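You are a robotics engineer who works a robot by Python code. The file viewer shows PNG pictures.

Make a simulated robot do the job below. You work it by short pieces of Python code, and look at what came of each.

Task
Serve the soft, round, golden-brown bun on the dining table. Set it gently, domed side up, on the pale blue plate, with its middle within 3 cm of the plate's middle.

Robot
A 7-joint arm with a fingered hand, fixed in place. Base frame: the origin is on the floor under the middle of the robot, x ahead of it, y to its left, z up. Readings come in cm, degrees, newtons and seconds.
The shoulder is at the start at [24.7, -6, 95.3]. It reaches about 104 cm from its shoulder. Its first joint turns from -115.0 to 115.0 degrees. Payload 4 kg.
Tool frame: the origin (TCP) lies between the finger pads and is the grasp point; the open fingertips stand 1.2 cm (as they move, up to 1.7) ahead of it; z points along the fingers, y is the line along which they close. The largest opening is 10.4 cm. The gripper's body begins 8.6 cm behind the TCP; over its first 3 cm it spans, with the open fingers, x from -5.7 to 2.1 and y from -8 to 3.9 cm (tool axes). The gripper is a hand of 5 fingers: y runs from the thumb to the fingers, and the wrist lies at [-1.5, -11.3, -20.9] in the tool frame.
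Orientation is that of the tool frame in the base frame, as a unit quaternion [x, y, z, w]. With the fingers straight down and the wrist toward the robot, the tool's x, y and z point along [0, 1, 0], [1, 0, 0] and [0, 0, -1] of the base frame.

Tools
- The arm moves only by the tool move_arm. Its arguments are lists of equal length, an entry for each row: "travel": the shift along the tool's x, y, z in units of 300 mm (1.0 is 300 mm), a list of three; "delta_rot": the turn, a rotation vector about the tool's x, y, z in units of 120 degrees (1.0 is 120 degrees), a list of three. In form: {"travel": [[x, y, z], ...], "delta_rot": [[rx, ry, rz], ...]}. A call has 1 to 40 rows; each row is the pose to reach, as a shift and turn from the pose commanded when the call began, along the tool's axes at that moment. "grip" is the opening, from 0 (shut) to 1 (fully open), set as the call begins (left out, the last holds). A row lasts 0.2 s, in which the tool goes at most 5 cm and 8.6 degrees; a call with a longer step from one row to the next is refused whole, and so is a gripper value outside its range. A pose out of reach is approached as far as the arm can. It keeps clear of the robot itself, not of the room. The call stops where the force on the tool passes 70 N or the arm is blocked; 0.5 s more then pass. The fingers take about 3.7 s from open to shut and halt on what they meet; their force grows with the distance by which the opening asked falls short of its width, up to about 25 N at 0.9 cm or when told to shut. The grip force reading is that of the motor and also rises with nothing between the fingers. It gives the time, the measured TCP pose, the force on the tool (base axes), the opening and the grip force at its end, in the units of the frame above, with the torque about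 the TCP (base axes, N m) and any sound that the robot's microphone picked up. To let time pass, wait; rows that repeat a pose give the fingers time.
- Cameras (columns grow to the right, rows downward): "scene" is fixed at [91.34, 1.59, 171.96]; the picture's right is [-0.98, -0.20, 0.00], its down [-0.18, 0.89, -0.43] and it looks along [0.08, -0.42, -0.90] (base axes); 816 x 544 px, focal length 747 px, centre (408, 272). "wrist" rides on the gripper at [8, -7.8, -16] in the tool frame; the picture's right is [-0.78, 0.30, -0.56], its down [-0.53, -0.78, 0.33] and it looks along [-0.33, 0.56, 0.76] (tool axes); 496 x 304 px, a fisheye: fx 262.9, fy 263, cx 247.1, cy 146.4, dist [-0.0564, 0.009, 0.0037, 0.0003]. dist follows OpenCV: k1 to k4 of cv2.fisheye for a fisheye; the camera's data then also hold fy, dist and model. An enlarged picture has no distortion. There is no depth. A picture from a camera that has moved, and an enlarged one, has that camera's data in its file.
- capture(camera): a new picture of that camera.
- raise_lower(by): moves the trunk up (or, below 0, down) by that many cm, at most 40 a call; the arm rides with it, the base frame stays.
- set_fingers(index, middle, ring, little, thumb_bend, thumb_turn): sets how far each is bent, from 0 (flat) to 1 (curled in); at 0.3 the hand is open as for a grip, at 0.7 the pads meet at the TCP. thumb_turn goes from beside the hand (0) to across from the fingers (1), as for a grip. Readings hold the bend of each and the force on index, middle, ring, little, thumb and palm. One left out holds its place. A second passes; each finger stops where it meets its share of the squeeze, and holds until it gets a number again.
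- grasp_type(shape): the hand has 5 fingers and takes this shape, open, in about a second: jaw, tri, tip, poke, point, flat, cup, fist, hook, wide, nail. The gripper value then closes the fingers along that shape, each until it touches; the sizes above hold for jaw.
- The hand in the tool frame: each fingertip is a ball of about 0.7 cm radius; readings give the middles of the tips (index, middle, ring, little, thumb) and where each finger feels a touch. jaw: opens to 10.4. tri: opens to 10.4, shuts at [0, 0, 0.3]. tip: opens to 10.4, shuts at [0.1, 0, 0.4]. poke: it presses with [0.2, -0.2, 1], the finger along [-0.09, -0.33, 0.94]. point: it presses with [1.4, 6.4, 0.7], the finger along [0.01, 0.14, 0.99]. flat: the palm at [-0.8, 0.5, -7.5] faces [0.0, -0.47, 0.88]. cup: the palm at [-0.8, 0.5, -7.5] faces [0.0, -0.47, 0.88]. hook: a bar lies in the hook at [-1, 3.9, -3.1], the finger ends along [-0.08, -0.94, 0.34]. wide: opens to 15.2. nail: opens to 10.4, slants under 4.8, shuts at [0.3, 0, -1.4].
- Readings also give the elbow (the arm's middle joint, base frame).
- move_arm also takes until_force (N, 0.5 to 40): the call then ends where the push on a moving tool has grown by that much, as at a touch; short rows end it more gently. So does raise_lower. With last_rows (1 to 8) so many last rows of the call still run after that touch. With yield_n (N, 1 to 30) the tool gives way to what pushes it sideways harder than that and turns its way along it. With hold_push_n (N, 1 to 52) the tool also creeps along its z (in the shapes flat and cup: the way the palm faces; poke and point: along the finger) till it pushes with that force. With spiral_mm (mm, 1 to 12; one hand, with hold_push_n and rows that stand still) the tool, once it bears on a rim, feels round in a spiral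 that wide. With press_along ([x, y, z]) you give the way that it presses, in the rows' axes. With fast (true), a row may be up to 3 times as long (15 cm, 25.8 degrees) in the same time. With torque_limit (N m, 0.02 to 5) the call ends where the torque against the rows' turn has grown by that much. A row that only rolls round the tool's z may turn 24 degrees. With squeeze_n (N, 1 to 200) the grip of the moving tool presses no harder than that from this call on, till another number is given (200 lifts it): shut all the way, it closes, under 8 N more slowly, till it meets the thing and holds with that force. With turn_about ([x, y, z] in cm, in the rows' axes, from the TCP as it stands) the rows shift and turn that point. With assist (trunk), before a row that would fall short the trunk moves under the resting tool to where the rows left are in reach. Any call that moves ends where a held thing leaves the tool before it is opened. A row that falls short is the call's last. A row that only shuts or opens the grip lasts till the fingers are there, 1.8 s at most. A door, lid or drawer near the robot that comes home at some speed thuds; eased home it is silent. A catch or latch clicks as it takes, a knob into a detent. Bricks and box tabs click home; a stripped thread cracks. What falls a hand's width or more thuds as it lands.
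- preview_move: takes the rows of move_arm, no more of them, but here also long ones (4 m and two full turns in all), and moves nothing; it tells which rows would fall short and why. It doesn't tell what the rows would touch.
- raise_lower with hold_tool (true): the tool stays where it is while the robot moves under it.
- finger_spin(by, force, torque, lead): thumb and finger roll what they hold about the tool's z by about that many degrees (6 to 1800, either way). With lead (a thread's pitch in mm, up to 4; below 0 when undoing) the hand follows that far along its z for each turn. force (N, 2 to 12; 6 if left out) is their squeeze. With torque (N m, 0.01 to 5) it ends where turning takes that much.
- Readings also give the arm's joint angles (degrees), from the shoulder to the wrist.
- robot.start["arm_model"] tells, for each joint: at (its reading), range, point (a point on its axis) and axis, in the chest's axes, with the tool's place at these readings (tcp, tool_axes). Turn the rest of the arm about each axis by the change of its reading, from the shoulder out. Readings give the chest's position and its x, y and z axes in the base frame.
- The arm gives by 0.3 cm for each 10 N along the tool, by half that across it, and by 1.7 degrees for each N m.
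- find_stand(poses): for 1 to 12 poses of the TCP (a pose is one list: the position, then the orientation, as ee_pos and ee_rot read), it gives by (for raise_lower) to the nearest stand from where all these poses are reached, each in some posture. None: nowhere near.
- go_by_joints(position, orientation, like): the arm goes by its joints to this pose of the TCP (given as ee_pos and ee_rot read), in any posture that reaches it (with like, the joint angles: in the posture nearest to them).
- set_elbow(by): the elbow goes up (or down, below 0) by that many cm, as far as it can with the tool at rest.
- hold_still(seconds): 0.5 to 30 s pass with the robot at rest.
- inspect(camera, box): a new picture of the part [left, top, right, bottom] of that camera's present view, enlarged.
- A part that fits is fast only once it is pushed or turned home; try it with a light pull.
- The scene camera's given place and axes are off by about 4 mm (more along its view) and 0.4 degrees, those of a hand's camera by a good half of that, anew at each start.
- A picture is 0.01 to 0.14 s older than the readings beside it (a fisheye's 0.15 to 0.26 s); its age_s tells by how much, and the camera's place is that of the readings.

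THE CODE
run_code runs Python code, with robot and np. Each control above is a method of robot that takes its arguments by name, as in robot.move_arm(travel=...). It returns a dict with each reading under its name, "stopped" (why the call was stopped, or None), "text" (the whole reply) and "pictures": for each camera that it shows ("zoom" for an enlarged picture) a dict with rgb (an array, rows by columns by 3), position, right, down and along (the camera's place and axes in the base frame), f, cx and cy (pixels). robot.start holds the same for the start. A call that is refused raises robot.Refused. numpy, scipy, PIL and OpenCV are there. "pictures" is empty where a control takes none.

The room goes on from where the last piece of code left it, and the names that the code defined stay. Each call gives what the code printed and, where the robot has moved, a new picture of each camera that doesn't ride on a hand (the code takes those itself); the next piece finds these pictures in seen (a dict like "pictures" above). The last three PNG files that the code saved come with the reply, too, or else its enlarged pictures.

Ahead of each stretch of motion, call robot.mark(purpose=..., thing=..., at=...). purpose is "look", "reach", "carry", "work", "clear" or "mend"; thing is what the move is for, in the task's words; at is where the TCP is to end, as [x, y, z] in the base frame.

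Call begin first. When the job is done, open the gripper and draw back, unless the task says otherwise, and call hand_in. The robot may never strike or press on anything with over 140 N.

Request:
begin()

```text
The code runs in /workdir/runs/start0.
clock: 0.0
ee_pos: [73.61, 4.2, 102.76]
ee_rot: [0.707, 0.707, -0.001, -0.001]
force: [-0.3, -0.3, 0.1]
ft_torque: [-0.04, 0.02, -0.01]
finger_gap: 10.38
grasp_force: 0.0
shape: jaw
bend: [0.3, 0.3, 0.3, 0.3, 0.3, 0.97]
finger forces: [0.0, 0.0, 0.0, 0.0, 0.0, 0.0]
fingertips: [[0.58, 5.84, 0.33], [-1.1, 5.89, 0.46], [-2.77, 5.9, 0.08], [-4.26, 5.67, -1.9], [0.02, -5.88, 0.2]]
joint angles: [-49.4, -1.0, -35.8, 118.6, -19.1, 27.2, 27.6]
elbow: [27.93, -5.7, 137.79]
trunk travel left (down, up): [-48.8, 42.2]
chest position: [24.65, 0.0, 95.22]
chest axes: [[1.0, -0.0002, -0.0009], [0.0002, 1.0, 0.0001], [0.0009, -0.0001, 1.0]]
at 0 s; pictures: scene
```

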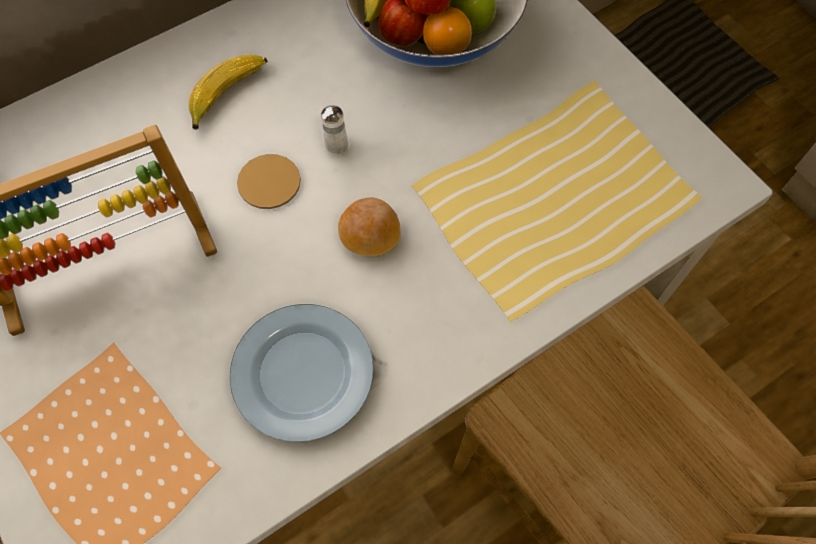

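```python
import numpy as np
from PIL import Image
s=robot.start
for k,v in s.items():
    if k not in('pictures','text'): print(k,v)
for c,p in s['pictures'].items():
    print(c,{k:v for k,v in p.items() if k!='rgb'})
r=robot.inspect(camera='scene',box=[310,180,430,270])
print({k:v for k,v in r['pictures']['zoom'].items() if k!='rgb'}, r['pictures']['zoom']['rgb'].shape)
zb=r['pictures']['zoom']
Image.fromarray(zb['rgb']).save('zb.png')
r=robot.inspect(camera='scene',box=[190,290,420,455])
zp=r['pictures']['zoom']
Image.fromarray(zp['rgb']).save('zp.png')
r=robot.capture(camera='wrist')
w0=r['pictures']['wrist']
print({k:v for k,v in w0.items() if k!='rgb'})
Image.fromarray(w0['rgb']).resize((992,608),Image.LANCZOS).save('w0.png')
```

```text
stopped None
clock 0.0
ee_pos [73.61, 4.2, 102.76]
ee_rot [0.707, 0.707, -0.001, -0.001]
force [-0.3, -0.3, 0.1]
ft_torque [-0.04, 0.02, -0.01]
finger_gap 10.38
grasp_force 0.0
shape jaw
bend [0.3, 0.3, 0.3, 0.3, 0.3, 0.97]
finger forces [0.0, 0.0, 0.0, 0.0, 0.0, 0.0]
fingertips [[0.58, 5.84, 0.33], [-1.1, 5.89, 0.46], [-2.77, 5.9, 0.08], [-4.26, 5.67, -1.9], [0.02, -5.88, 0.2]]
joint angles [-49.4, -1.0, -35.8, 118.6, -19.1, 27.2, 27.6]
elbow [27.93, -5.7, 137.79]
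trunk travel left (down, up) [-48.8, 42.2]
chest position [24.65, 0.0, 95.22]
chest axes [[1.0, -0.0002, -0.0009], [0.0002, 1.0, 0.0001], [0.0009, -0.0001, 1.0]]
arm_model {'at': [-49.35, -1.05, -35.83, 118.64, -19.06, 27.23, 27.61], 'range': [[-112.0, 112.0], [-18.0, 155.0], [-147.0, 147.0], [2.0, 147.0], [-164.0, 164.0], [-115.0, 115.0], [-172.0, 172.0]], 'point': [[-0.08, -5.99, -9.94], [-0.08, -5.99, 0.06], [-0.25, -6.16, 12.78], [3.27, -5.64, 42.51], [15.43, -2.69, 40.46], [37.4, 2.73, 28.56], [41.62, 2.73, 22.97]], 'axis': [[0.0009, -0.0001, -1.0], [-0.7588, 0.6514, -0.0007], [-0.0128, -0.0138, 0.9998], [-0.234, 0.9722, 0.0104], [0.8594, 0.2118, -0.4655], [-0.3696, 0.8863, -0.2791], [0.6025, -0.0001, -0.7981]], 'slides': [False, False, False, False, False, False, False], 'tcp': [48.76, 4.23, 7.64], 'tool_axes': [[0.0003, 1.0, 0.0001], [1.0, -0.0003, 0.0008], [0.0008, 0.0001, -1.0]]}
scene {'position': array([ 91.34,   1.59, 171.96]), 'right': array([-0.9807, -0.1957,  0.    ]), 'down': array([-0.1771,  0.8873, -0.4257]), 'along': array([ 0.0833, -0.4175, -0.9048]), 'f': 747.3, 'cx': 408.0, 'cy': 272.0, 'age_s': 0.027}
wrist {'position': array([ 65.87,  12.19, 118.57]), 'right': array([ 0.2962, -0.7767,  0.5559]), 'down': array([-0.777 , -0.5344, -0.3328]), 'along': array([ 0.5555, -0.3333, -0.7618]), 'f': 262.9, 'cx': 247.1, 'cy': 146.4, 'fy': 263.0, 'dist': array([-0.0564,  0.009 ,  0.0037,  0.0003]), 'model': 'fisheye', 'age_s': 0.182}
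{'position': array([ 91.34,   1.59, 171.96]), 'right': array([-0.9807, -0.1957,  0.    ]), 'down': array([-0.1771,  0.8873, -0.4257]), 'along': array([ 0.0833, -0.4175, -0.9048]), 'f': 4517.1, 'cx': 637.7, 'cy': 556.1, 'age_s': 0.027} (544, 816, 3)
{'position': array([ 65.87,  12.19, 118.57]), 'right': array([ 0.2962, -0.7767,  0.5559]), 'down': array([-0.777 , -0.5344, -0.3328]), 'along': array([ 0.5555, -0.3333, -0.7618]), 'f': 262.9, 'cx': 247.1, 'cy': 146.4, 'fy': 263.0, 'dist': array([-0.0564,  0.009 ,  0.0037,  0.0003]), 'model': 'fisheye', 'age_s': 0.182}
at 0 s; pictures: zb.png, zp.png, w0.png
```

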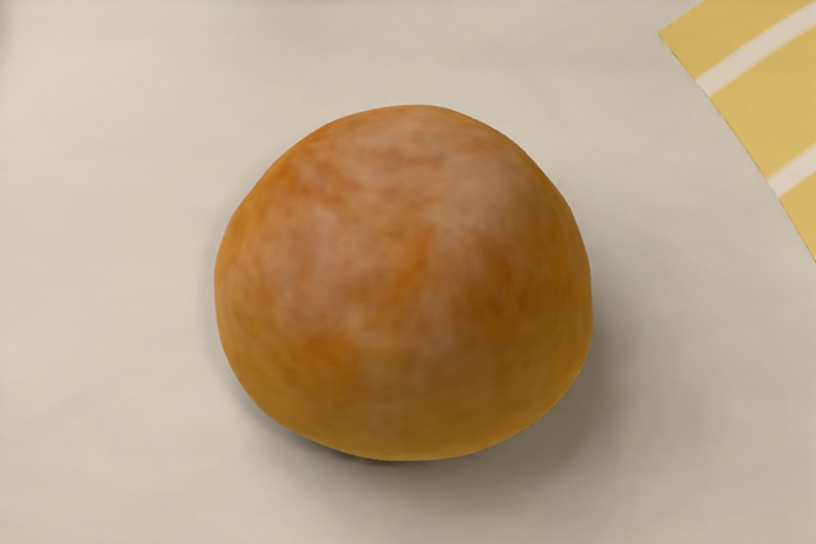

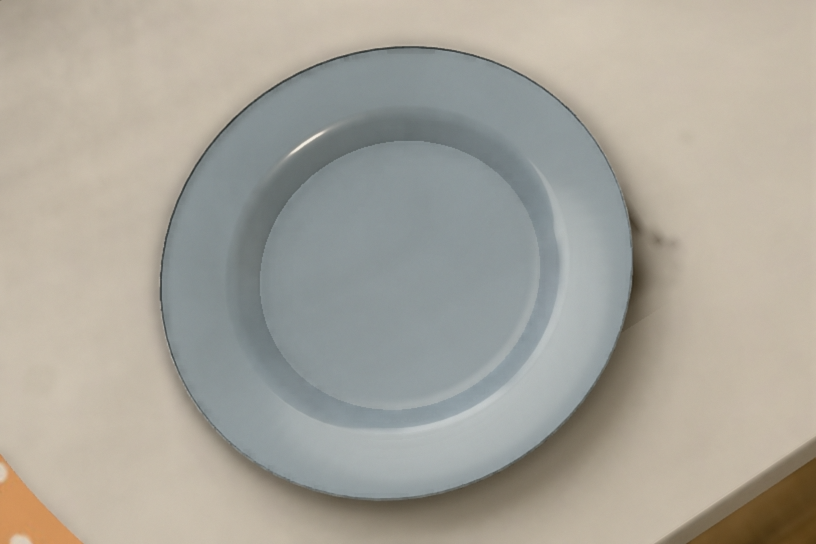

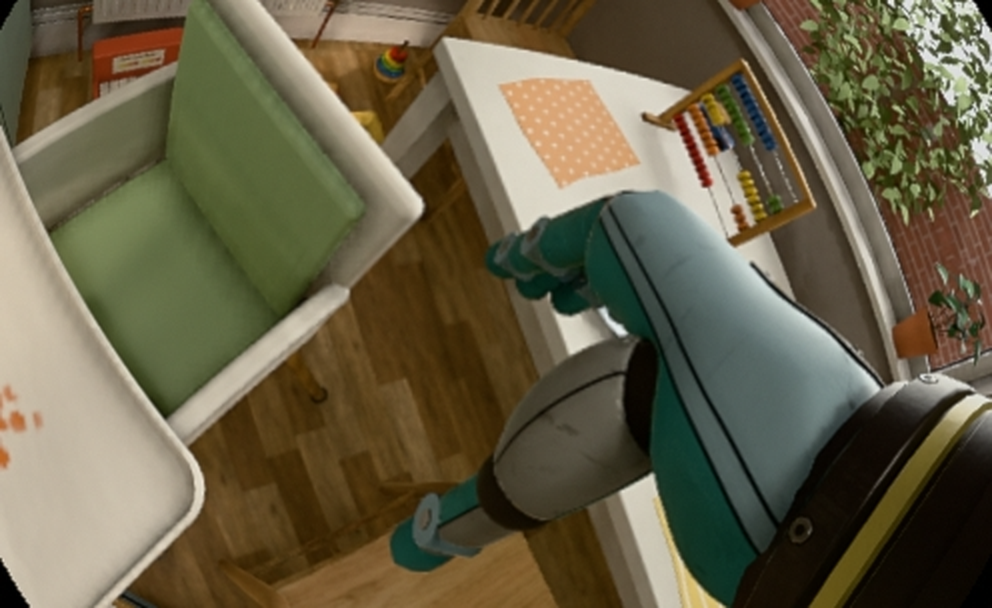

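```python
import cv2
def ray(p,u,v):
    if p.get('model')=='fisheye':
        K=np.array([[p['f'],0,p['cx']],[0,p['fy'],p['cy']],[0,0,1]])
        x,y=cv2.fisheye.undistortPoints(np.array([[[u,v]]],float),K,np.array(p['dist']))[0,0]
    else:
        x,y=(u-p['cx'])/p['f'],(v-p['cy'])/p.get('fy',p['f'])
    d=x*np.array(p['right'])+y*np.array(p['down'])+np.array(p['along'])
    return np.array(p['position'],float),d/np.linalg.norm(d)
def onz(p,u,v,z):
    o,d=ray(p,u,v); return o+d*(z-o[2])/d[2]
def tri(*rs):
    A=np.zeros((3,3));b=np.zeros(3)
    for o,d in rs:
        M=np.eye(3)-np.outer(d,d);A+=M;b+=M@o
    x=np.linalg.solve(A,b)
    return x,[float(np.linalg.norm(np.cross(x-o,d))) for o,d in rs]
def proj(p,X):
    X=np.atleast_2d(X)-np.array(p['position'])
    c=np.stack([X@np.array(p['right']),X@np.array(p['down']),X@np.array(p['along'])],1)
    if p.get('model')=='fisheye':
        K=np.array([[p['f'],0,p['cx']],[0,p['fy'],p['cy']],[0,0,1]])
        return cv2.fisheye.projectPoints(c[:,None,:],np.zeros(3),np.zeros(3),K,np.array(p['dist']))[0][:,0]
    return np.stack([p['cx']+p['f']*c[:,0]/c[:,2],p['cy']+p['f']*c[:,1]/c[:,2]],1)
sc=s['pictures']['scene']
zw=robot.inspect(camera='wrist',box=[235,20,355,105])['pictures']['zoom']
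print({k:v for k,v in zw.items() if k!='rgb'},zw['rgb'].shape)
Image.fromarray(zw['rgb']).resize((zw['rgb'].shape[1]*2,zw['rgb'].shape[0]*2),Image.LANCZOS).save('zw.png')
zn=robot.inspect(camera='scene',box=[0,300,366,544])['pictures']['zoom']
Image.fromarray(zn['rgb']).save('zn.png')
for a,b in [((114,343),(639,162)),((220,468),(560,187)),((0,433),(587,80))]:
    print(tri(ray(sc,*a),ray(w0,b[0]/2,b[1]/2)))
```

```text
{'position': array([ 65.87,  12.19, 118.57]), 'right': array([ 0.2962, -0.7767,  0.5559]), 'down': array([-0.777 , -0.5344, -0.3328]), 'along': array([ 0.5555, -0.3333, -0.7618]), 'f': 918.1, 'cx': 46.2, 'cy': 584.1, 'age_s': 0.182} (496, 496, 3)
(array([138.1165186 , -24.2371034 ,  74.69360791]), [0.5851865175406445, 0.5851865175406423])
(array([118.60562463, -10.92185356,  74.86382093]), [0.47117331676869617, 0.4711733167687069])
(array([148.30946137,  -9.68446575,  74.40317036]), [0.44327028891708375, 0.4432702889170835])
at 0 s; pictures: zw.png, zn.png
```

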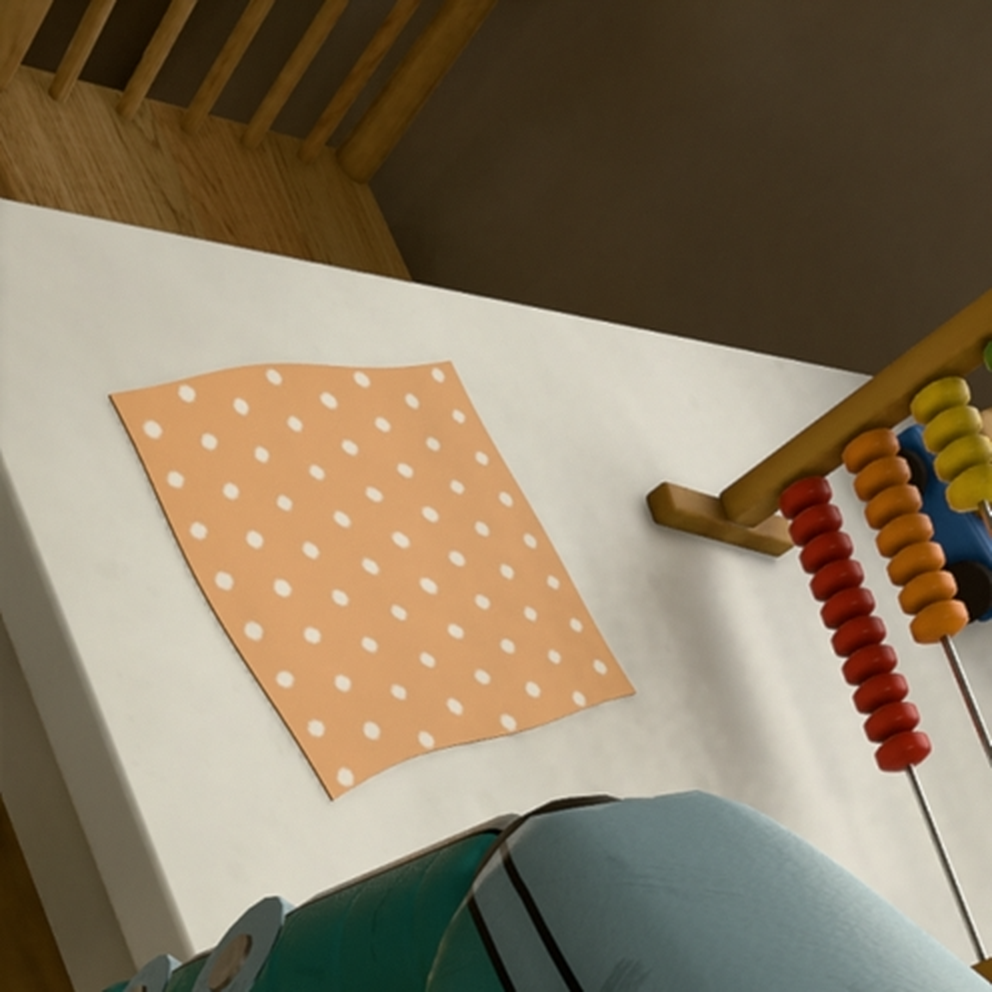

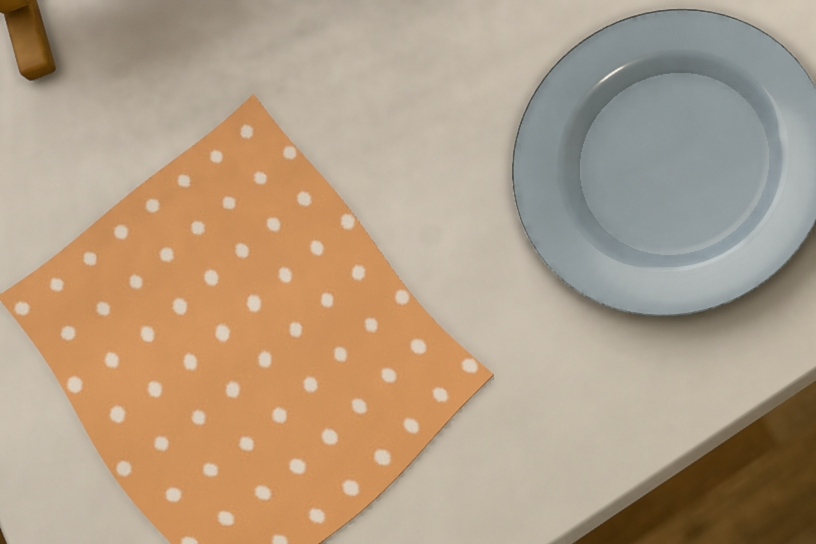

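```python
for a,b in [((254,95),(635,692)),((493,376),(333,799)),((0,294),(451,361))]:
    print(tri(ray(zn,*a),ray(zw,b[0]/2,b[1]/2)))
ZT=74.7
def circ(P):
    P=np.array(P)[:,:2];A=np.c_[2*P,np.ones(len(P))];x=np.linalg.lstsq(A,(P**2).sum(1),rcond=None)[0]
    r=np.sqrt(x[2]+x[0]**2+x[1]**2);return x[:2],r,np.linalg.norm(P-x[:2],axis=1)-r
outer=[(410,46),(160,290),(390,499),(633,260),(240,113),(570,110),(220,432),(560,425)]
inner=[(408,140),(260,285),(392,409),(540,268)]
for z in (ZT+1.5,ZT+2.5): print('outer',z,circ([onz(zp,*q,z) for q in outer]))
print('inner',circ([onz(zp,*q,ZT+.5) for q in inner]))
bo=[(415,105),(320,128),(238,207),(215,285),(235,372),(300,435),(405,461),(500,440),(570,385),(593,315),(572,215),(505,137)]
for z in (ZT+1.5,ZT+2.5,ZT+3.5): print('bun',z,circ([onz(zb,*q,z) for q in bo]))
print('salt',onz(sc,337,146,ZT),'table corner',onz(sc,772,195,ZT),onz(sc,250,541,ZT))
print('chair seat',onz(sc,470,415,45),onz(sc,805,465,45),onz(sc,735,535,45))
from scipy.spatial.transform import Rotation as Rot
def Rdown(yaw,tilt=0):
    R0=np.array([[0,1,0],[1,0,0],[0,0,-1]],float).T
    return Rot.from_euler('z',yaw,degrees=True)*Rot.from_matrix(R0)*Rot.from_euler('x',tilt,degrees=True)
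for yaw in (0,-20,-35,-50):
    q=list(Rdown(yaw).as_quat())
    r=robot.find_stand(poses=[[107,-47,76.5]+q,[107,-47,90]+q,[112,-28,77.5]+q,[112,-28,88]+q])
    print(yaw,r['text'])
```

```text
(array([137.99816468, -24.45418591,  74.82724779]), [0.3693614242761894, 0.36936142427619284])
(array([118.33463618, -11.02609489,  74.99843318]), [0.2883173482711972, 0.2883173482712001])
(array([148.12137704,  -9.78992228,  74.82442343]), [0.4271601529780629, 0.4271601529780509])
outer 76.2 (array([111.24401462, -25.67414978]), np.float64(9.517767718573246), array([ 0.00748413,  0.02518283,  0.01076636,  0.02888336, -0.01575155,
       -0.01676374, -0.017735  , -0.02222283]))
outer 77.2 (array([111.0361615 , -25.38943643]), np.float64(9.418375825105), array([ 0.00740598,  0.02491985,  0.01065393,  0.02858174, -0.01558706,
       -0.01658868, -0.0175498 , -0.02199077]))
inner (array([111.23868448, -25.65700759]), np.float64(5.704609132159046), array([ 3.88489662e-05, -4.05242596e-05,  4.20066959e-05, -4.03319771e-05]))
bun 76.2 (array([107.07691028, -48.63197123]), np.float64(4.727396388474501), array([ 0.25699327,  0.12183252, -0.10610403, -0.14079014, -0.04351505,
        0.0253536 ,  0.05989849,  0.10695674,  0.12626794, -0.11332652,
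       -0.29733013, -0.02238484]))
bun 77.2 (array([106.91257329, -48.10751455]), np.float64(4.678029258268573), array([ 0.25430955,  0.12056025, -0.10499601, -0.1393199 , -0.04306063,
        0.02508884,  0.05927299,  0.10583981,  0.12494935, -0.11214308,
       -0.29422518, -0.02215108]))
bun 78.2 (array([106.7482363 , -47.58305788]), np.float64(4.628662128062707), array([ 0.25162582,  0.11928798, -0.10388798, -0.13784966, -0.04260621,
        0.02482408,  0.05864748,  0.10472289,  0.12363076, -0.11095964,
       -0.29112022, -0.02191732]))
salt [115.43075101 -62.45167815  74.7       ] table corner [ 48.84769547 -66.67188602  74.7       ] [112.19759589  -3.62479906  74.7       ]
chair seat [ 87.22670811 -32.3875018   45.        ] [ 30.85528084 -34.98225073  45.        ] [ 42.20403721 -21.38697771  45.        ]
0 by: None
-20 by: None
-35 by: None
-50 by: None
at 0 s; pictures: scene
```

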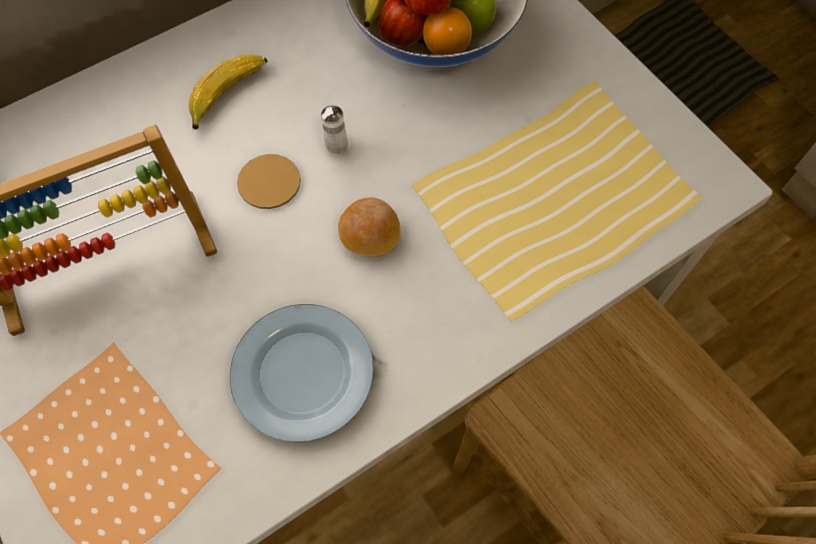

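```python
am=s['arm_model']
AT=np.array(am['at']);RG=np.array(am['range']);PT=np.array(am['point']);AX=np.array(am['axis'])
AX/=np.linalg.norm(AX,axis=1)[:,None]
def fk(q,chest=np.array(s['chest position']),ca=np.array(s['chest axes'])):
    R=np.eye(3);t=np.zeros(3);pts=[]
    for i in range(7):
        pts.append(R@PT[i]+t)
        Ri=Rot.from_rotvec(AX[i]*np.radians(q[i]-AT[i])).as_matrix()
        t=t+R@(PT[i]-Ri@PT[i]);R=R@Ri
    C=ca.T
    return chest+C@(R@np.array(am['tcp'])+t), C@R@np.array(am['tool_axes']).T, chest+np.array(pts)@C.T
print(fk(AT))
print(Rdown(0,-20).as_matrix().T)
for yaw in (10,-10,-25,-40):
  for tilt in (0,-5,-10,-15,-20,-25,-30,-40):
    q=list(Rdown(yaw,tilt).as_quat())
    out=[]
    for P in ([[107,-48,76.5],[107,-48,86]],[[111.2,-25.7,77],[111.2,-25.7,86]]):
        out.append(robot.find_stand(poses=[p+q for p in P])['text'].replace('\n',' | '))
    print(yaw,tilt,out)
```

```text
(array([ 73.417722,   4.219484, 102.816539]), array([[ 5.00090000e-04,  1.00000066e+00, -9.99800000e-05],
       [ 9.99999930e-01, -5.00080000e-04,  1.99840000e-04],
       [ 1.99730000e-04, -1.00030000e-04, -1.00000071e+00]]), array([[ 24.559856,  -5.98899 ,  85.279473],
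       [ 24.568856,  -5.98999 ,  95.279473],
       [ 24.41027 ,  -6.161228, 107.999609],
       [ 27.957131,  -5.644905, 137.726493],
       [ 40.115876,  -2.697132, 135.665844],
       [ 62.07625 ,   2.719664, 123.746613],
       [ 66.291219,   2.719379, 118.152815]]))
[[ 0.          1.          0.        ]
 [ 0.93969262  0.          0.34202014]
 [ 0.34202014  0.         -0.93969262]]
10 0 ['by: None', 'by: None']
10 -5 ['by: None', 'by: None']
10 -10 ['by: None', 'by: None']
10 -15 ['by: None', 'by: -10.0']
10 -20 ['by: None', 'by: -10.0']
10 -25 ['by: None', 'by: -10.0']
10 -30 ['by: None', 'by: -10.0']
10 -40 ['by: -10.0', 'by: -10.0']
-10 0 ['by: None', 'by: None']
-10 -5 ['by: None', 'by: None']
-10 -10 ['by: None', 'by: 0.0']
-10 -15 ['by: None', 'by: -10.0']
-10 -20 ['by: -10.0', 'by: -10.0']
-10 -25 ['by: -10.0', 'by: -10.0']
-10 -30 ['by: -10.0', 'by: -10.0']
-10 -40 ['by: -10.0', 'by: -10.0']
-25 0 ['by: None', 'by: None']
-25 -5 ['by: None', 'by: 0.0']
-25 -10 ['by: None', 'by: 0.0']
-25 -15 ['by: None', 'by: -10.0']
-25 -20 ['by: -10.0', 'by: -10.0']
-25 -25 ['by: -10.0', 'by: -10.0']
-25 -30 ['by: -10.0', 'by: -10.0']
-25 -40 ['by: -10.0', 'by: -10.0']
-40 0 ['by: None', 'by: None']
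-40 -5 ['by: None', 'by: None']
-40 -10 ['by: None', 'by: -10.0']
-40 -15 ['by: None', 'by: -10.0']
-40 -20 ['by: -10.0', 'by: -10.0']
-40 -25 ['by: -10.0', 'by: -10.0']
-40 -30 ['by: -10.0', 'by: -10.0']
-40 -40 ['by: -10.0', 'by: -10.0']
at 0 s; pictures: scene
```

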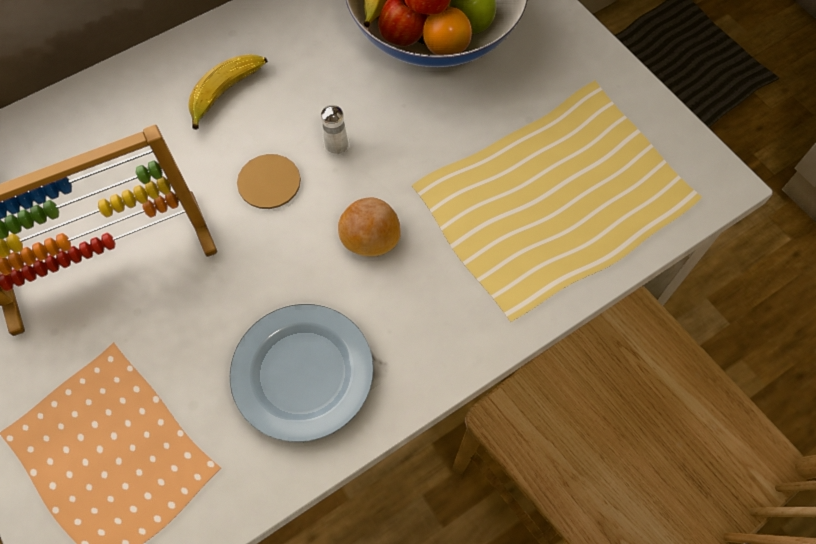

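```python
def Rg(yaw,a,b):
    return Rdown(yaw,-a)*Rot.from_euler('y',b,degrees=True)
W=np.array([-1.5,-11.3,-20.9]); SH=np.array([24.57,-6,95.28])
tips=np.array([[.6,5.2,.4],[-1.1,5.2,.5],[-2.8,4.6,.2],[-4.3,3.2,-1.5],[0,-5.2,.3]])
p0=np.array(s['ee_pos']);R0=Rot.from_quat(s['ee_rot'])
def rows(pc,Rc,poses):
    return dict(travel=[list(Rc.inv().apply(np.array(p)-pc)/30) for p,R in poses],
                delta_rot=[list((Rc.inv()*R).as_rotvec(degrees=True)/120) for p,R in poses])
for yaw,a,b in [(-27,10,0),(-27,15,0),(-27,20,0),(-55,6,20),(-60,6,25),(-65,8,30),(-70,8,35),(-70,10,40),(0,3,-30),(10,3,-40)]:
    R=Rg(yaw,a,b)
    w=np.array([107,-48,77])+R.apply(W)
    print((yaw,a,b),'wrist',w.round(1),np.linalg.norm(w-SH).round(1),'tips z',R.apply(tips)[:,2].round(1))
    r=robot.preview_move(**rows(p0,R0,[([95,-35,95],R),([106,-47.5,86],R),([107,-48,77],R)]))
    print('   ',r['text'].replace('\n',' | '))
    print('   ',robot.find_stand(poses=[[107,-48,77]+list(R.as_quat())])['text'])
zc=robot.inspect(camera='scene',box=[600,400,816,544])['pictures']['zoom']
Image.fromarray(zc['rgb']).save('zc.png')
```

```text
(-27, 10, 0) wrist [ 93.2 -42.6  95.6] 77.8 tips z [ 0.5  0.4  0.6  2.  -1.2]
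    every row is in reach | fingertips at the last pose, as now bent (base frame): [[112.4, -50.1, 77.9], [111.7, -51.6, 77.8], [110.9, -53.1, 78.2], [109.7, -54.2, 80.0], [101.8, -45.4, 75.9]]
    by: None
(-27, 15, 0) wrist [ 91.8 -41.9  94.3] 76.2 tips z [ 1.   0.9  1.   2.3 -1.6]
    every row is in reach | fingertips at the last pose, as now bent (base frame): [[112.3, -50.0, 78.4], [111.6, -51.6, 78.3], [110.8, -53.1, 78.7], [109.5, -54.1, 80.5], [101.9, -45.4, 75.4]]
    by: -10.0
(-27, 20, 0) wrist [ 90.5 -41.3  92.8] 74.8 tips z [ 1.4  1.3  1.4  2.5 -2.1]
    every row is in reach | fingertips at the last pose, as now bent (base frame): [[112.2, -50.0, 78.9], [111.5, -51.5, 78.8], [110.6, -53.0, 79.2], [109.2, -54.0, 80.9], [102.1, -45.5, 74.9]]
    by: -10.0
(-55, 6, 20) wrist [ 92.4 -42.1  94.8] 76.8 tips z [ 0.4 -0.3 -0.7  0.3 -0.8]
    every row is in reach | fingertips at the last pose, as now bent (base frame): [[110.8, -52.3, 77.7], [109.6, -53.4, 77.0], [108.2, -54.4, 76.8], [106.4, -55.3, 78.1], [103.7, -43.2, 76.3]]
    by: -10.0
(-60, 6, 25) wrist [ 91.6 -41.7  94. ] 76.0 tips z [ 0.4 -0.4 -0.9 -0.1 -0.8]
    every row is in reach | fingertips at the last pose, as now bent (base frame): [[110.4, -52.7, 77.7], [109.2, -53.6, 76.9], [107.8, -54.4, 76.6], [105.7, -55.3, 77.6], [104.1, -42.9, 76.3]]
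    by: -10.0
(-65, 8, 30) wrist [ 90.6 -40.6  92.6] 74.6 tips z [ 0.7 -0.2 -0.9 -0.4 -1. ]
    every row is in reach | fingertips at the last pose, as now bent (base frame): [[110.0, -52.9, 78.0], [108.8, -53.7, 77.1], [107.3, -54.5, 76.6], [105.2, -55.1, 77.4], [104.6, -42.7, 76.1]]
    by: -10.0
(-70, 8, 35) wrist [ 90.  -39.9  91.5] 73.8 tips z [ 0.7 -0.3 -1.1 -0.8 -1. ]
    every row is in reach | fingertips at the last pose, as now bent (base frame): [[109.6, -53.1, 78.1], [108.4, -53.8, 77.0], [106.9, -54.5, 76.4], [104.6, -55.0, 77.0], [105.1, -42.5, 76.2]]
    by: -10.0
(-70, 10, 40) wrist [ 88.6 -40.1  89.9] 72.7 tips z [ 1.  -0.2 -1.1 -1.  -1.1]
    every row is in reach | fingertips at the last pose, as now bent (base frame): [[109.5, -53.1, 78.3], [108.5, -53.8, 77.2], [107.1, -54.5, 76.4], [104.7, -55.0, 76.8], [105.1, -42.5, 76.0]]
    by: -10.0
(0, 3, -30) wrist [ 94.7 -38.8  95.2] 77.5 tips z [-0.4  0.4  1.5  3.6 -0.5]
    every row is in reach | fingertips at the last pose, as now bent (base frame): [[112.8, -47.6, 76.9], [112.9, -49.1, 77.7], [112.8, -50.4, 78.9], [112.5, -50.8, 81.2], [101.1, -48.1, 76.6]]
    by: -10.0
(10, 3, -40) wrist [ 92.9 -38.   93.4] 75.5 tips z [-0.4  0.6  1.9  4.1 -0.5]
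    every row is in reach | fingertips at the last pose, as now bent (base frame): [[112.7, -46.7, 76.8], [112.9, -48.1, 77.9], [113.0, -49.1, 79.3], [112.7, -49.1, 81.7], [101.2, -49.1, 76.7]]
    by: -10.0
at 0 s; pictures: scene, zc.png
```

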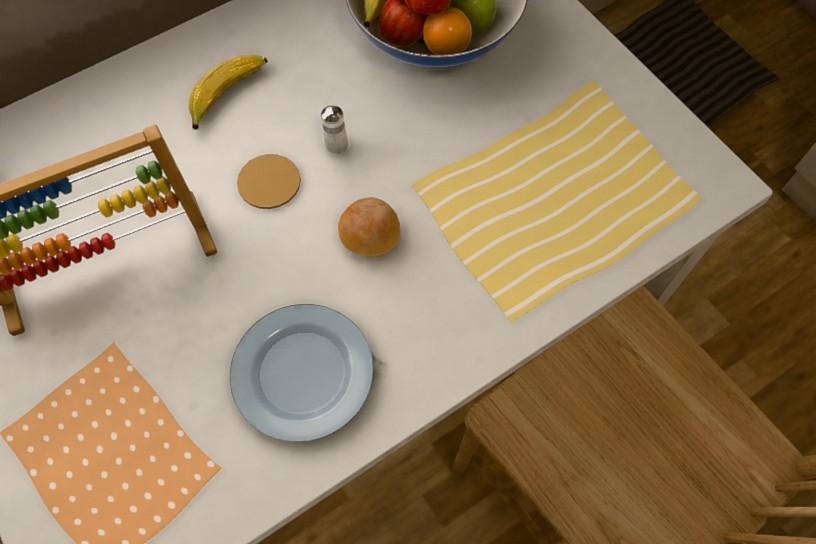

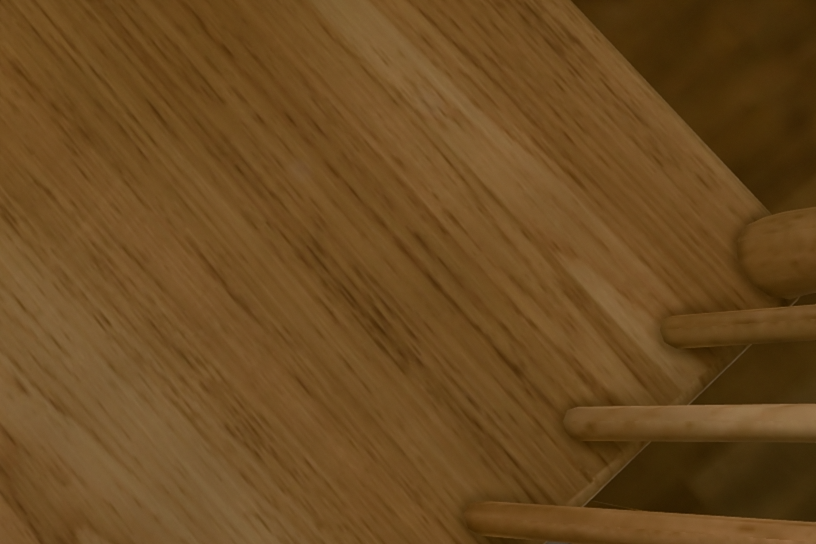

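```python
from scipy.spatial.transform import Slerp
print('far chair post base',onz(zw,355/2,165/2,45),onz(zw,62/2,95/2,45))
pb=onz(zw,355/2,165/2,45)
for z in (60,70,80,90,100): print(z,proj(w0,pb+np.array([0.1*(z-45),0.1*(z-45),z-45]))*2)
RG_=Rg(-60,6,25)
def bez(P,n):
    from math import comb
    P=np.array(P,float);k=len(P)-1
    t=np.linspace(0,1,400)
    C=sum(comb(k,i)*((1-t)**(k-i)*t**i)[:,None]*P[i] for i in range(k+1))
    L=np.r_[0,np.cumsum(np.linalg.norm(np.diff(C,axis=0),axis=1))]
    u=np.arange(1,n+1)/n; e=0.35*u+0.65*(3*u**2-2*u**3)
    return np.stack([np.interp(e*L[-1],L,C[:,j]) for j in range(3)],1),e
def path(P,Ra,Rb,n):
    C,e=bez(P,n);S=Slerp([0,1],Rot.concatenate([Ra,Rb]))
    return [(C[i],S(min(1,e[i]))) for i in range(n)]
def ik(q,p,R):
    q=q.copy()
    for it in range(60):
        t,M,_=fk(q)
        e=np.r_[(p-t)/100,0.3*Rot.from_matrix(R.as_matrix()@M.T).as_rotvec()]
        if np.linalg.norm(e)<1e-4:break
        J=np.zeros((6,7))
        for i in range(7):
            d=q.copy();d[i]+=.01;t2,M2,_=fk(d)
            J[:,i]=np.r_[(t2-t)/100,0.3*Rot.from_matrix(M2@M.T).as_rotvec()]/np.radians(.01)
        q+=np.degrees(J.T@np.linalg.solve(J@J.T+1e-4*np.eye(6),e))*.7
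    return q
def wcam(p,R):
    d=dict(w0);Rr=R*R0.inv()
    d['position']=p+Rr.apply(w0['position']-p0)
    for k in('right','down','along'):d[k]=Rr.apply(w0[k])
    return d
q=AT.copy()
for p,R in path([p0,[88,-22,103],[106,-47,96],[107,-48,77]],R0,RG_,14):
    q=ik(q,p,R);c=wcam(p,R)
    print(p.round(0),q.round(0),'elbow',fk(q)[2][3].round(0),'bun',proj(c,[107,-48,77]).round(0),'plate',proj(c,[111,-25.7,75]).round(0),'chair',proj(c,pb+[-15,25,45]).round(0))
```

```text
far chair post base [216.15878492 -10.21443181  45.        ] [194.08990812  11.15613339  45.        ]
60 [[589.81480378   1.28818525]]
70 [[609.49218265 -21.62907336]]
80 [[629.77181347 -44.75394081]]
90 [[650.52351437 -67.90506779]]
100 [[671.60704106 -90.90522735]]
[ 75.   2. 103.] [-48.   0. -38. 118. -15.  26.  23.] elbow [ 29.  -5. 138.] bun [[358. 186.]] plate [[306. 141.]] chair [[280. -58.]]
[ 77.  -1. 103.] [-44.   2. -40. 117.  -8.  24.  16.] elbow [ 30.  -5. 138.] bun [[351. 180.]] plate [[293. 135.]] chair [[260. -65.]]
[ 79.  -5. 103.] [-39.   5. -41. 114.   3.  22.   6.] elbow [ 32.  -4. 137.] bun [[341. 172.]] plate [[275. 130.]] chair [[234. -72.]]
[ 82. -10. 102.] [-29.  10. -39. 111.  17.  21.  -6.] elbow [ 35.  -3. 137.] bun [[328. 165.]] plate [[253. 126.]] chair [[203. -77.]]
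[ 85. -15. 101.] [-18.  15. -35. 107.  28.  21. -15.] elbow [ 38.  -4. 135.] bun [[313. 160.]] plate [[226. 127.]] chair [[167. -80.]]
[ 89. -21. 100.] [ -9.  20. -31. 101.  37.  21. -20.] elbow [ 43.  -5. 134.] bun [[296. 159.]] plate [[196. 132.]] chair [[128. -78.]]
[ 92. -27.  99.] [ -1.  27. -28.  94.  43.  22. -21.] elbow [ 47.  -8. 131.] bun [[279. 161.]] plate [[163. 145.]] chair [[ 87. -71.]]
[ 96. -32.  97.] [  5.  34. -27.  86.  47.  22. -20.] elbow [ 51. -10. 128.] bun [[262. 169.]] plate [[130. 165.]] chair [[ 46. -60.]]
[ 99. -37.  94.] [  9.  42. -28.  77.  50.  23. -16.] elbow [ 55. -13. 124.] bun [[247. 180.]] plate [[100. 191.]] chair [[  8. -45.]]
[102. -41.  91.] [ 12.  50. -29.  68.  52.  24. -11.] elbow [ 58. -15. 120.] bun [[236. 193.]] plate [[ 72. 221.]] chair [[-28. -28.]]
[105. -45.  87.] [ 14.  58. -31.  60.  54.  24.  -5.] elbow [ 61. -17. 115.] bun [[231. 204.]] plate [[ 49. 251.]] chair [[-59. -12.]]
[106. -47.  83.] [ 15.  64. -32.  54.  55.  23.   1.] elbow [ 62. -18. 111.] bun [[232. 209.]] plate [[ 30. 276.]] chair [[-85.   1.]]
[107. -48.  79.] [ 15.  69. -33.  51.  56.  21.   5.] elbow [ 63. -19. 108.] bun [[237. 204.]] plate [[ 13. 293.]] chair [[-104.   10.]]
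[107. -48.  77.] [ 15.  71. -34.  50.  57.  20.   7.] elbow [ 64. -19. 106.] bun [[243. 194.]] plate [[  1. 302.]] chair [[-116.   16.]]
at 0 s; pictures: none, as the robot has not moved
```

```python
def show(r):
    for k in ('stopped','clock','ee_pos','ee_rot','force','ft_torque','finger_gap','grasp_force','bend','finger forces','fingertips','joint angles','elbow','chest position'):
        print(k,r.get(k))
    for k in r:
        if k not in s and k not in('text','pictures'): print(k,r[k])
p1=np.array([104,-43.8,89.])
rw=rows(p0,R0,path([p0,[85,-16,103],[99,-37,98],p1],R0,RG_,17))
pv=robot.preview_move(**rw);print(pv['text'])
assert 'every row is in reach' in pv['text']
T=np.array([[0,0,0]]+rw['travel'])*30;print(np.linalg.norm(np.diff(T,axis=0),axis=1).max())
robot.mark(purpose='reach',thing='bun',at=[107,-48,77])
r=robot.grasp_type(shape='wide')
r=robot.move_arm(**rw,grip=0.85);show(r)
pc,Rc=p1,RG_
w1=robot.capture(camera='wrist')['pictures']['wrist']
Image.fromarray(w1['rgb']).resize((992,608),Image.LANCZOS).save('w1.png')
u,v=proj(w1,[107,-48,77])[0]
z1=robot.inspect(camera='wrist',box=[int(u-65),int(v-65),int(u+65),int(v+65)])['pictures']['zoom']
Image.fromarray(z1['rgb']).resize((992,992),Image.LANCZOS).save('z1.png')
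```

```text
every row is in reach
fingertips at the last pose, as now bent (base frame): [[107.4, -48.5, 89.7], [106.2, -49.4, 88.9], [104.7, -50.2, 88.6], [102.7, -51.1, 89.6], [101.1, -38.7, 88.3]]
4.643147746916637
stopped None
clock 5.8
ee_pos [103.76, -43.69, 89.12]
ee_rot [0.938, 0.264, 0.223, -0.008]
force [-0.9, 0.4, -0.6]
ft_torque [0.01, 0.0, 0.0]
finger_gap 12.88
grasp_force 0.1
bend [0.23, 0.23, 0.21, 0.15, 0.0, 1.0]
finger forces [0.0, 0.0, 0.1, 0.0, 0.0, 0.0]
fingertips [[0.62, 7.09, -0.47], [-1.07, 7.21, -0.41], [-2.78, 7.31, -0.8], [-4.31, 6.9, -2.82], [-0.02, -7.21, -0.5]]
joint angles [10.1, 54.4, -32.8, 65.2, 48.1, 20.4, 9.5]
elbow [60.18, -14.28, 117.27]
chest position [24.8, -0.12, 95.19]
joints allow a turn about the tool's z of [50.0, -90.0]
at 6 s; pictures: scene, w1.png, z1.png
```

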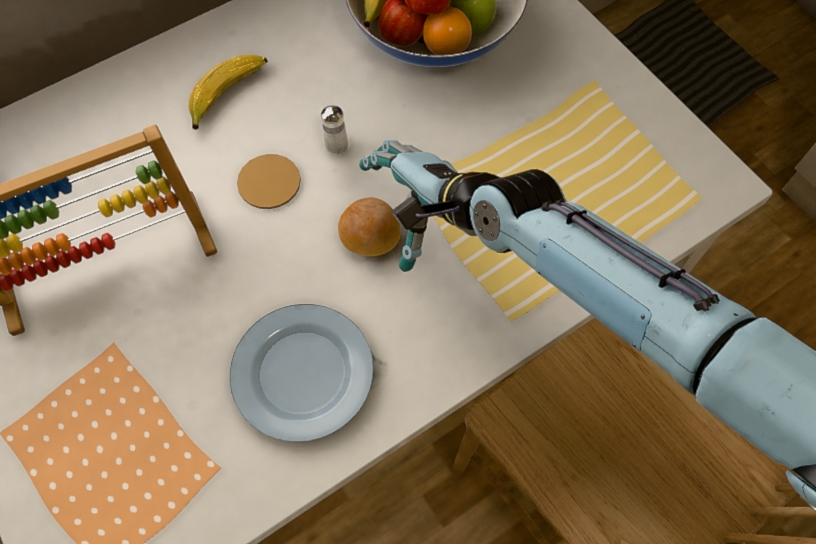

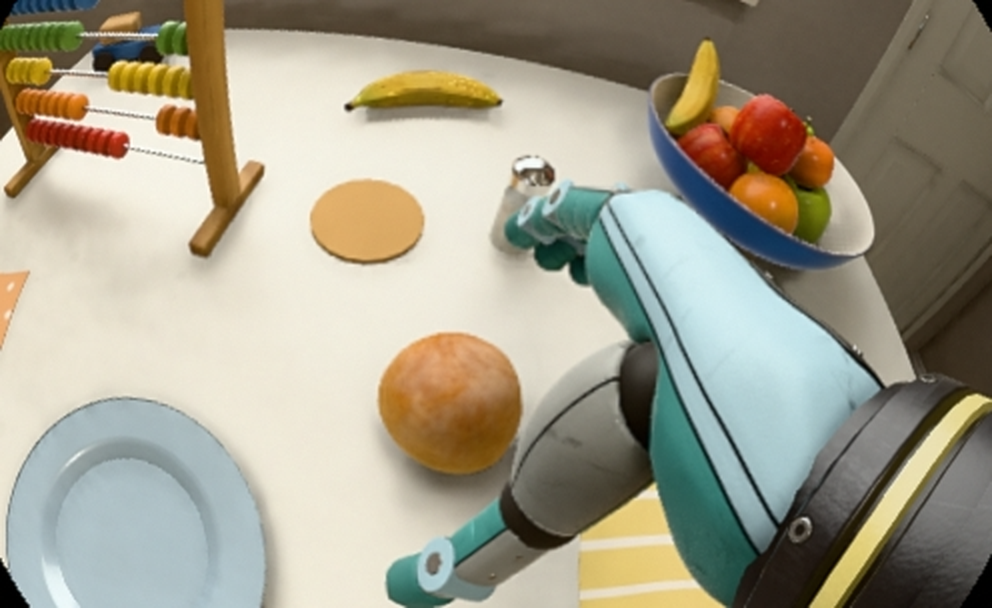

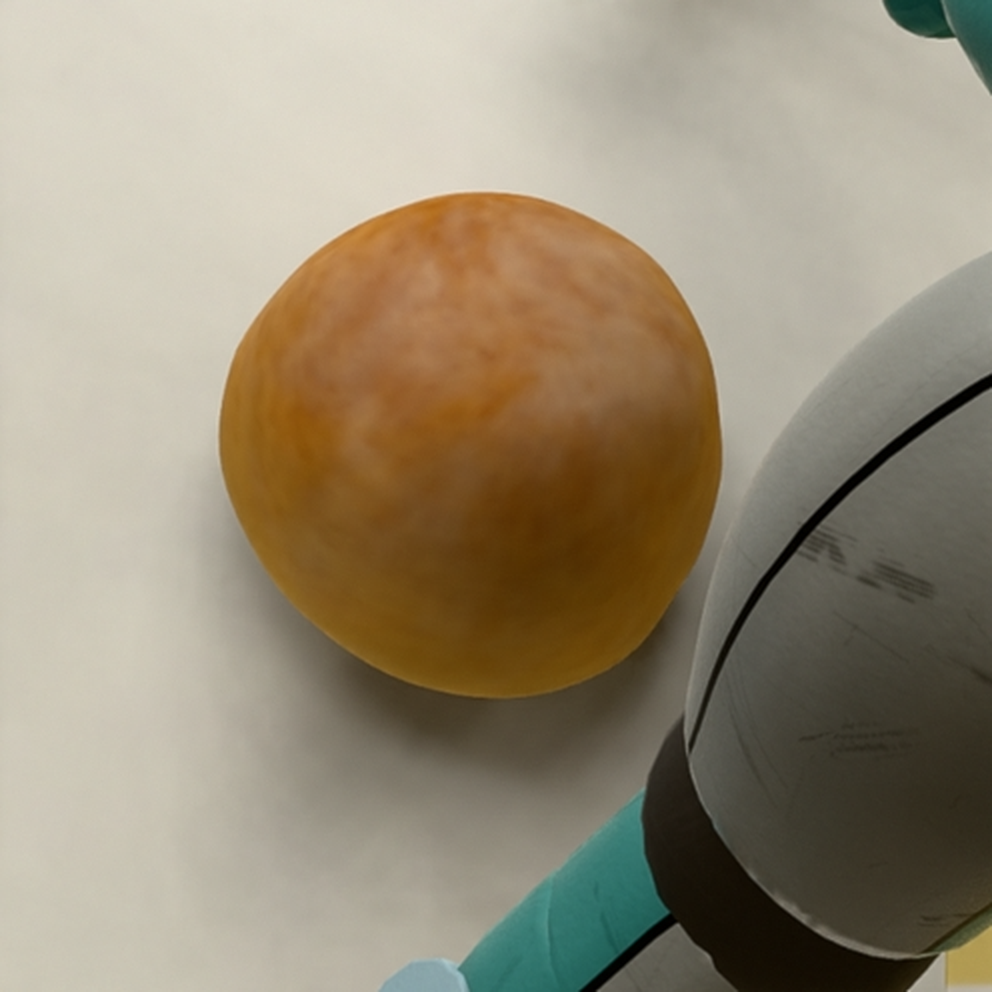

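```python
from scipy.optimize import least_squares
def zoom(cam,box,name=None,k=1):
    z=robot.inspect(camera=cam,box=box)['pictures']['zoom']
    if name: Image.fromarray(z['rgb']).resize((z['rgb'].shape[1]*k,z['rgb'].shape[0]*k),Image.LANCZOS).save(name)
    return z
def outline(z,seed,smin=90):
    hsv=cv2.cvtColor(cv2.GaussianBlur(z['rgb'],(3,3),0),cv2.COLOR_RGB2HSV)
    m=((hsv[...,1]>smin)&(hsv[...,0]<30)).astype(np.uint8)
    m=cv2.morphologyEx(m,cv2.MORPH_OPEN,np.ones((5,5),np.uint8))
    cs,_=cv2.findContours(m,cv2.RETR_EXTERNAL,cv2.CHAIN_APPROX_NONE)
    c=[c for c in cs if cv2.pointPolygonTest(c,seed,False)>0][0]
    return c[:,0].astype(float)
zc1=zoom('wrist',[143,70,223,150]);zc2=zoom('scene',[200,135,338,227])
o1=outline(zc1,(248,248));o2=outline(zc2,(408,272))
for z in (74,74.5,75,75.5,76):
    a=circ([onz(zc1,*q,z) for q in o1[::10]]);b=circ([onz(zc2,*q,z) for q in o2[::10]])
    print('coaster',z,a[0].round(2),round(a[1],3),a[2].std().round(3),b[0].round(2),round(b[1],3))
print('napkin',tri(ray(zn,254,95),ray(zw,635/2,692/2),ray(w1,29/2,271/2)), tri(ray(zw,635/2,692/2),ray(w1,29/2,271/2)))
print('banana',tri(ray(sc,195.5,127),ray(w1,348/2,106/2)),tri(ray(sc,266,60),ray(w1,502/2,102/2)))
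wi=[(128,458),(56,525),(208,545),(80,476),(185,485),(72,585),(195,595)]
wo=[(128,397),(7,520),(265,560),(50,424),(215,445),(250,500)]
for z in (75,75.5,76,76.5,77):
    print('plate in',z,circ([onz(w1,q[0]/2,q[1]/2,z) for q in wi])[:2],circ([onz(zp,*q,z) for q in inner])[:2])
    print('plate out',z,circ([onz(w1,q[0]/2,q[1]/2,z) for q in wo])[:2],circ([onz(zp,*q,z) for q in outer])[:2])
b1=np.array([(485,192),(400,208),(310,262),(240,345),(219,435),(236,512),(290,598),(380,668),(500,698),(600,675),(660,620),(708,535),(722,450),(708,350),(660,265),(575,210)])/2
# dome: widest at z0, upper half height hu, lower half height hl
th,ph=np.meshgrid(np.linspace(0,2*np.pi,120),np.linspace(-np.pi/2,np.pi/2,61))
def dome(x,zt):
    cx,cy,ra,rb,an,z0,hu=x
    X=ra*np.cos(ph)*np.cos(th);Y=rb*np.cos(ph)*np.sin(th);Z=z0+np.where(ph>0,hu,z0-zt)*np.sin(ph)
    return np.stack([cx+X*np.cos(an)-Y*np.sin(an),cy+X*np.sin(an)+Y*np.cos(an),Z],-1).reshape(-1,3)
from scipy.spatial import ConvexHull
def res(x,zt):
    out=[]
    for cam,pts,off in((z1,b1,np.zeros(3)),(zb,np.array(bo,float),np.r_[x[7:9],0])):
        H=ConvexHull(proj(cam,dome(x[:7],zt)+off)).equations
        out+=list((pts@H[:,:2].T+H[:,2]).max(1)/cam['f']*np.linalg.norm(cam['position']-[107,-48,77]))
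    return np.r_[out,x[7:9]*0.2]
f=least_squares(res,[107,-48,4.7,4.5,0,77,3,0,0],args=(75,),diff_step=None,x_scale=1,jac='3-point')
print(f.x.round(2),f.fun.round(2))
print('streak on the top',tri(ray(zb,413,268),ray(z1,478/2,403/2)),tri(ray(zb,315,352),ray(z1,305/2,422/2)))
```

```text
coaster 74 [126.03 -54.13] 5.17 0.081 [124.36 -54.58] 4.913
coaster 74.5 [125.62 -53.84] 5.089 0.08 [124.19 -54.3 ] 4.888
coaster 75 [125.21 -53.55] 5.009 0.079 [124.02 -54.01] 4.863
coaster 75.5 [124.79 -53.25] 4.928 0.077 [123.85 -53.72] 4.838
coaster 76 [124.38 -52.96] 4.848 0.076 [123.68 -53.44] 4.813
napkin (array([137.7412562 , -24.21646743,  75.45160766]), [0.448981980040378, 0.48843026954002383, 0.4312409582266]) (array([138.33874999, -24.05016664,  75.09359773]), [0.3416403383291606, 0.34164033832914403])
banana (array([136.27501116, -58.58612922,  78.76564037]), [0.30264167877839343, 0.30264167877842263]) (array([129.72736247, -73.49249371,  78.31743122]), [0.40192361689034123, 0.40192361689033496])
plate in 75 (array([112.44707843, -24.77664367]), np.float64(5.769271778253036)) (array([111.27981446, -25.71332633]), np.float64(5.716400387083442))
plate out 75 (array([112.81602932, -24.05108166]), np.float64(10.116689136859101)) (array([111.49343836, -26.01580579]), np.float64(9.637037990736227))
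plate in 75.5 (array([112.24047794, -24.94529101]), np.float64(5.676637356637337)) (array([111.17698951, -25.57252948]), np.float64(5.686922249772901))
plate out 75.5 (array([112.60350476, -24.231379  ]), np.float64(9.954250326055913)) (array([111.3895118 , -25.87344912]), np.float64(9.587342044001781))
plate in 76 (array([112.03387745, -25.11393835]), np.float64(5.584002935022218)) (array([111.07416456, -25.43173262]), np.float64(5.657444112462318))
plate out 76 (array([112.39098021, -24.41167634]), np.float64(9.791811515251228)) (array([111.28558524, -25.73109244]), np.float64(9.53764609726669))
plate in 76.5 (array([111.82727696, -25.28258569]), np.float64(5.4913685134042405)) (array([110.97133961, -25.29093577]), np.float64(5.627965975152509))
plate out 76.5 (array([112.17845565, -24.59197368]), np.float64(9.629372704448103)) (array([111.18165868, -25.58873577]), np.float64(9.487950150532466))
plate in 77 (array([111.62067647, -25.45123303]), np.float64(5.398734091788796)) (array([110.86851466, -25.15013891]), np.float64(5.5984878378451715))
plate out 77 (array([111.9659311 , -24.77227102]), np.float64(9.466933893643384)) (array([111.07773212, -25.4463791 ]), np.float64(9.438254203798548))
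[107.61 -47.54   4.52   4.28   0.26  76.61   5.39  -0.71  -0.43] [-0.04 -0.1  -0.09  0.12  0.13 -0.01 -0.1  -0.05  0.06  0.09 -0.06 -0.07
 -0.06  0.03  0.12  0.02  0.05 -0.03  0.    0.04 -0.02 -0.04 -0.04  0.02
  0.1  -0.   -0.06 -0.01 -0.14 -0.09]
streak on the top (array([105.43340502, -43.95726532,  86.06780972]), [0.10535147713693774, 0.10535147713692392]) (array([107.71565868, -43.29395995,  82.59059144]), [0.13181382684515042, 0.13181382684513906])
at 6 s; pictures: 105_zoom.png, 106_zoom.png
```

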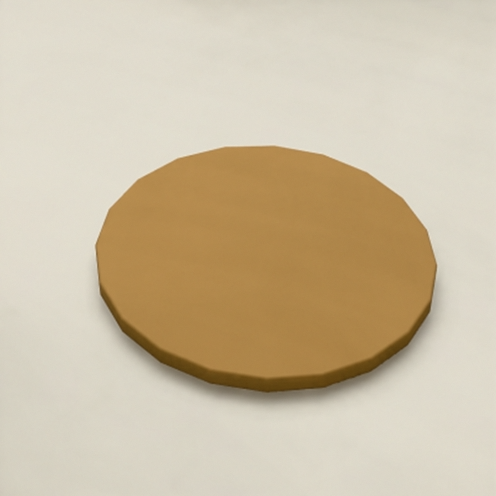

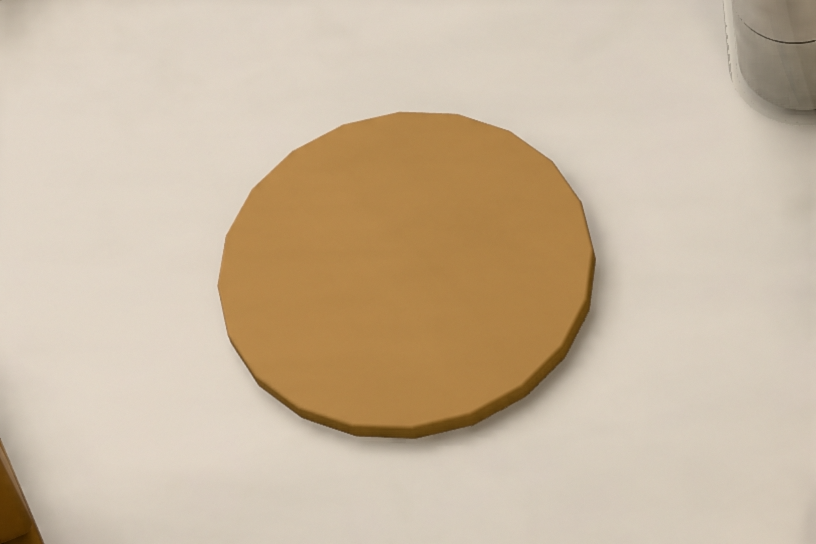

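```python
from PIL import ImageDraw
def tipsW(r): return np.array(r['ee_pos'])+Rot.from_quat(r['ee_rot']).apply(r['fingertips'])
def overlay(z,P,name,rad=0.7,k=1):
    im=Image.fromarray(z['rgb']).resize((z['rgb'].shape[1]*k,z['rgb'].shape[0]*k),Image.LANCZOS);d=ImageDraw.Draw(im)
    for X,(u,v) in zip(P,proj(z,P)*k):
        a=k*z['f']*rad/np.linalg.norm(X-z['position']);d.ellipse([u-a,v-a,u+a,v+a],outline='red')
    im.save(name)
overlay(zoom('scene',[280,130,500,280]),tipsW(r),'a.png')
overlay(w1,tipsW(r),'b.png',k=2)
OFF=np.array([1.0,0.65,0])
zbc=dict(zb);zbc['position']=zb['position']+OFF
print(tri(ray(zbc,413,268),ray(z1,478/2,403/2)),tri(ray(zbc,315,352),ray(z1,305/2,422/2)))
f=least_squares(lambda x:res(np.r_[x,-OFF[:2]],75.1)[:-2],f.x[:7],jac='3-point');print(f.x.round(2),f.fun.round(2))
for z0 in (76.5,77,77.5,78):
    g=least_squares(lambda x:res(np.r_[x[:5],z0,x[5:]],75.1),np.r_[f.x[:5],4,-1,-.6],jac='3-point');print(z0,g.x.round(2),g.cost.round(3))
```

```text
(array([107.63768112, -47.22350784,  78.63383819]), [0.08785069185951709, 0.08785069185950578]) (array([109.59243515, -45.14923576,  77.42732723]), [0.03929503309851915, 0.03929503309854214])
[108.01 -48.02   4.66   4.43   0.24  75.33   5.6 ] [-0.   -0.09 -0.09  0.11  0.1  -0.03 -0.09 -0.    0.14  0.18  0.04  0.06
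  0.06  0.15  0.21  0.08 -0.06 -0.09  0.    0.06  0.   -0.03 -0.05 -0.05
 -0.04 -0.19 -0.24 -0.16]
76.5 [107.64 -47.59   4.53   4.3    0.22   5.4   -0.73  -0.44] 0.077
77 [107.55 -47.44   4.49   4.29   0.17   5.05  -0.69  -0.39] 0.08
77.5 [ 1.0749e+02 -4.7350e+01  4.4700e+00  4.3400e+00 -4.0000e-02  4.3400e+00
 -6.8000e-01 -3.4000e-01] 0.094
78 [107.41 -47.23   4.45   4.33  -0.31   3.75  -0.65  -0.3 ] 0.12
at 6 s; pictures: a.png, b.png
```

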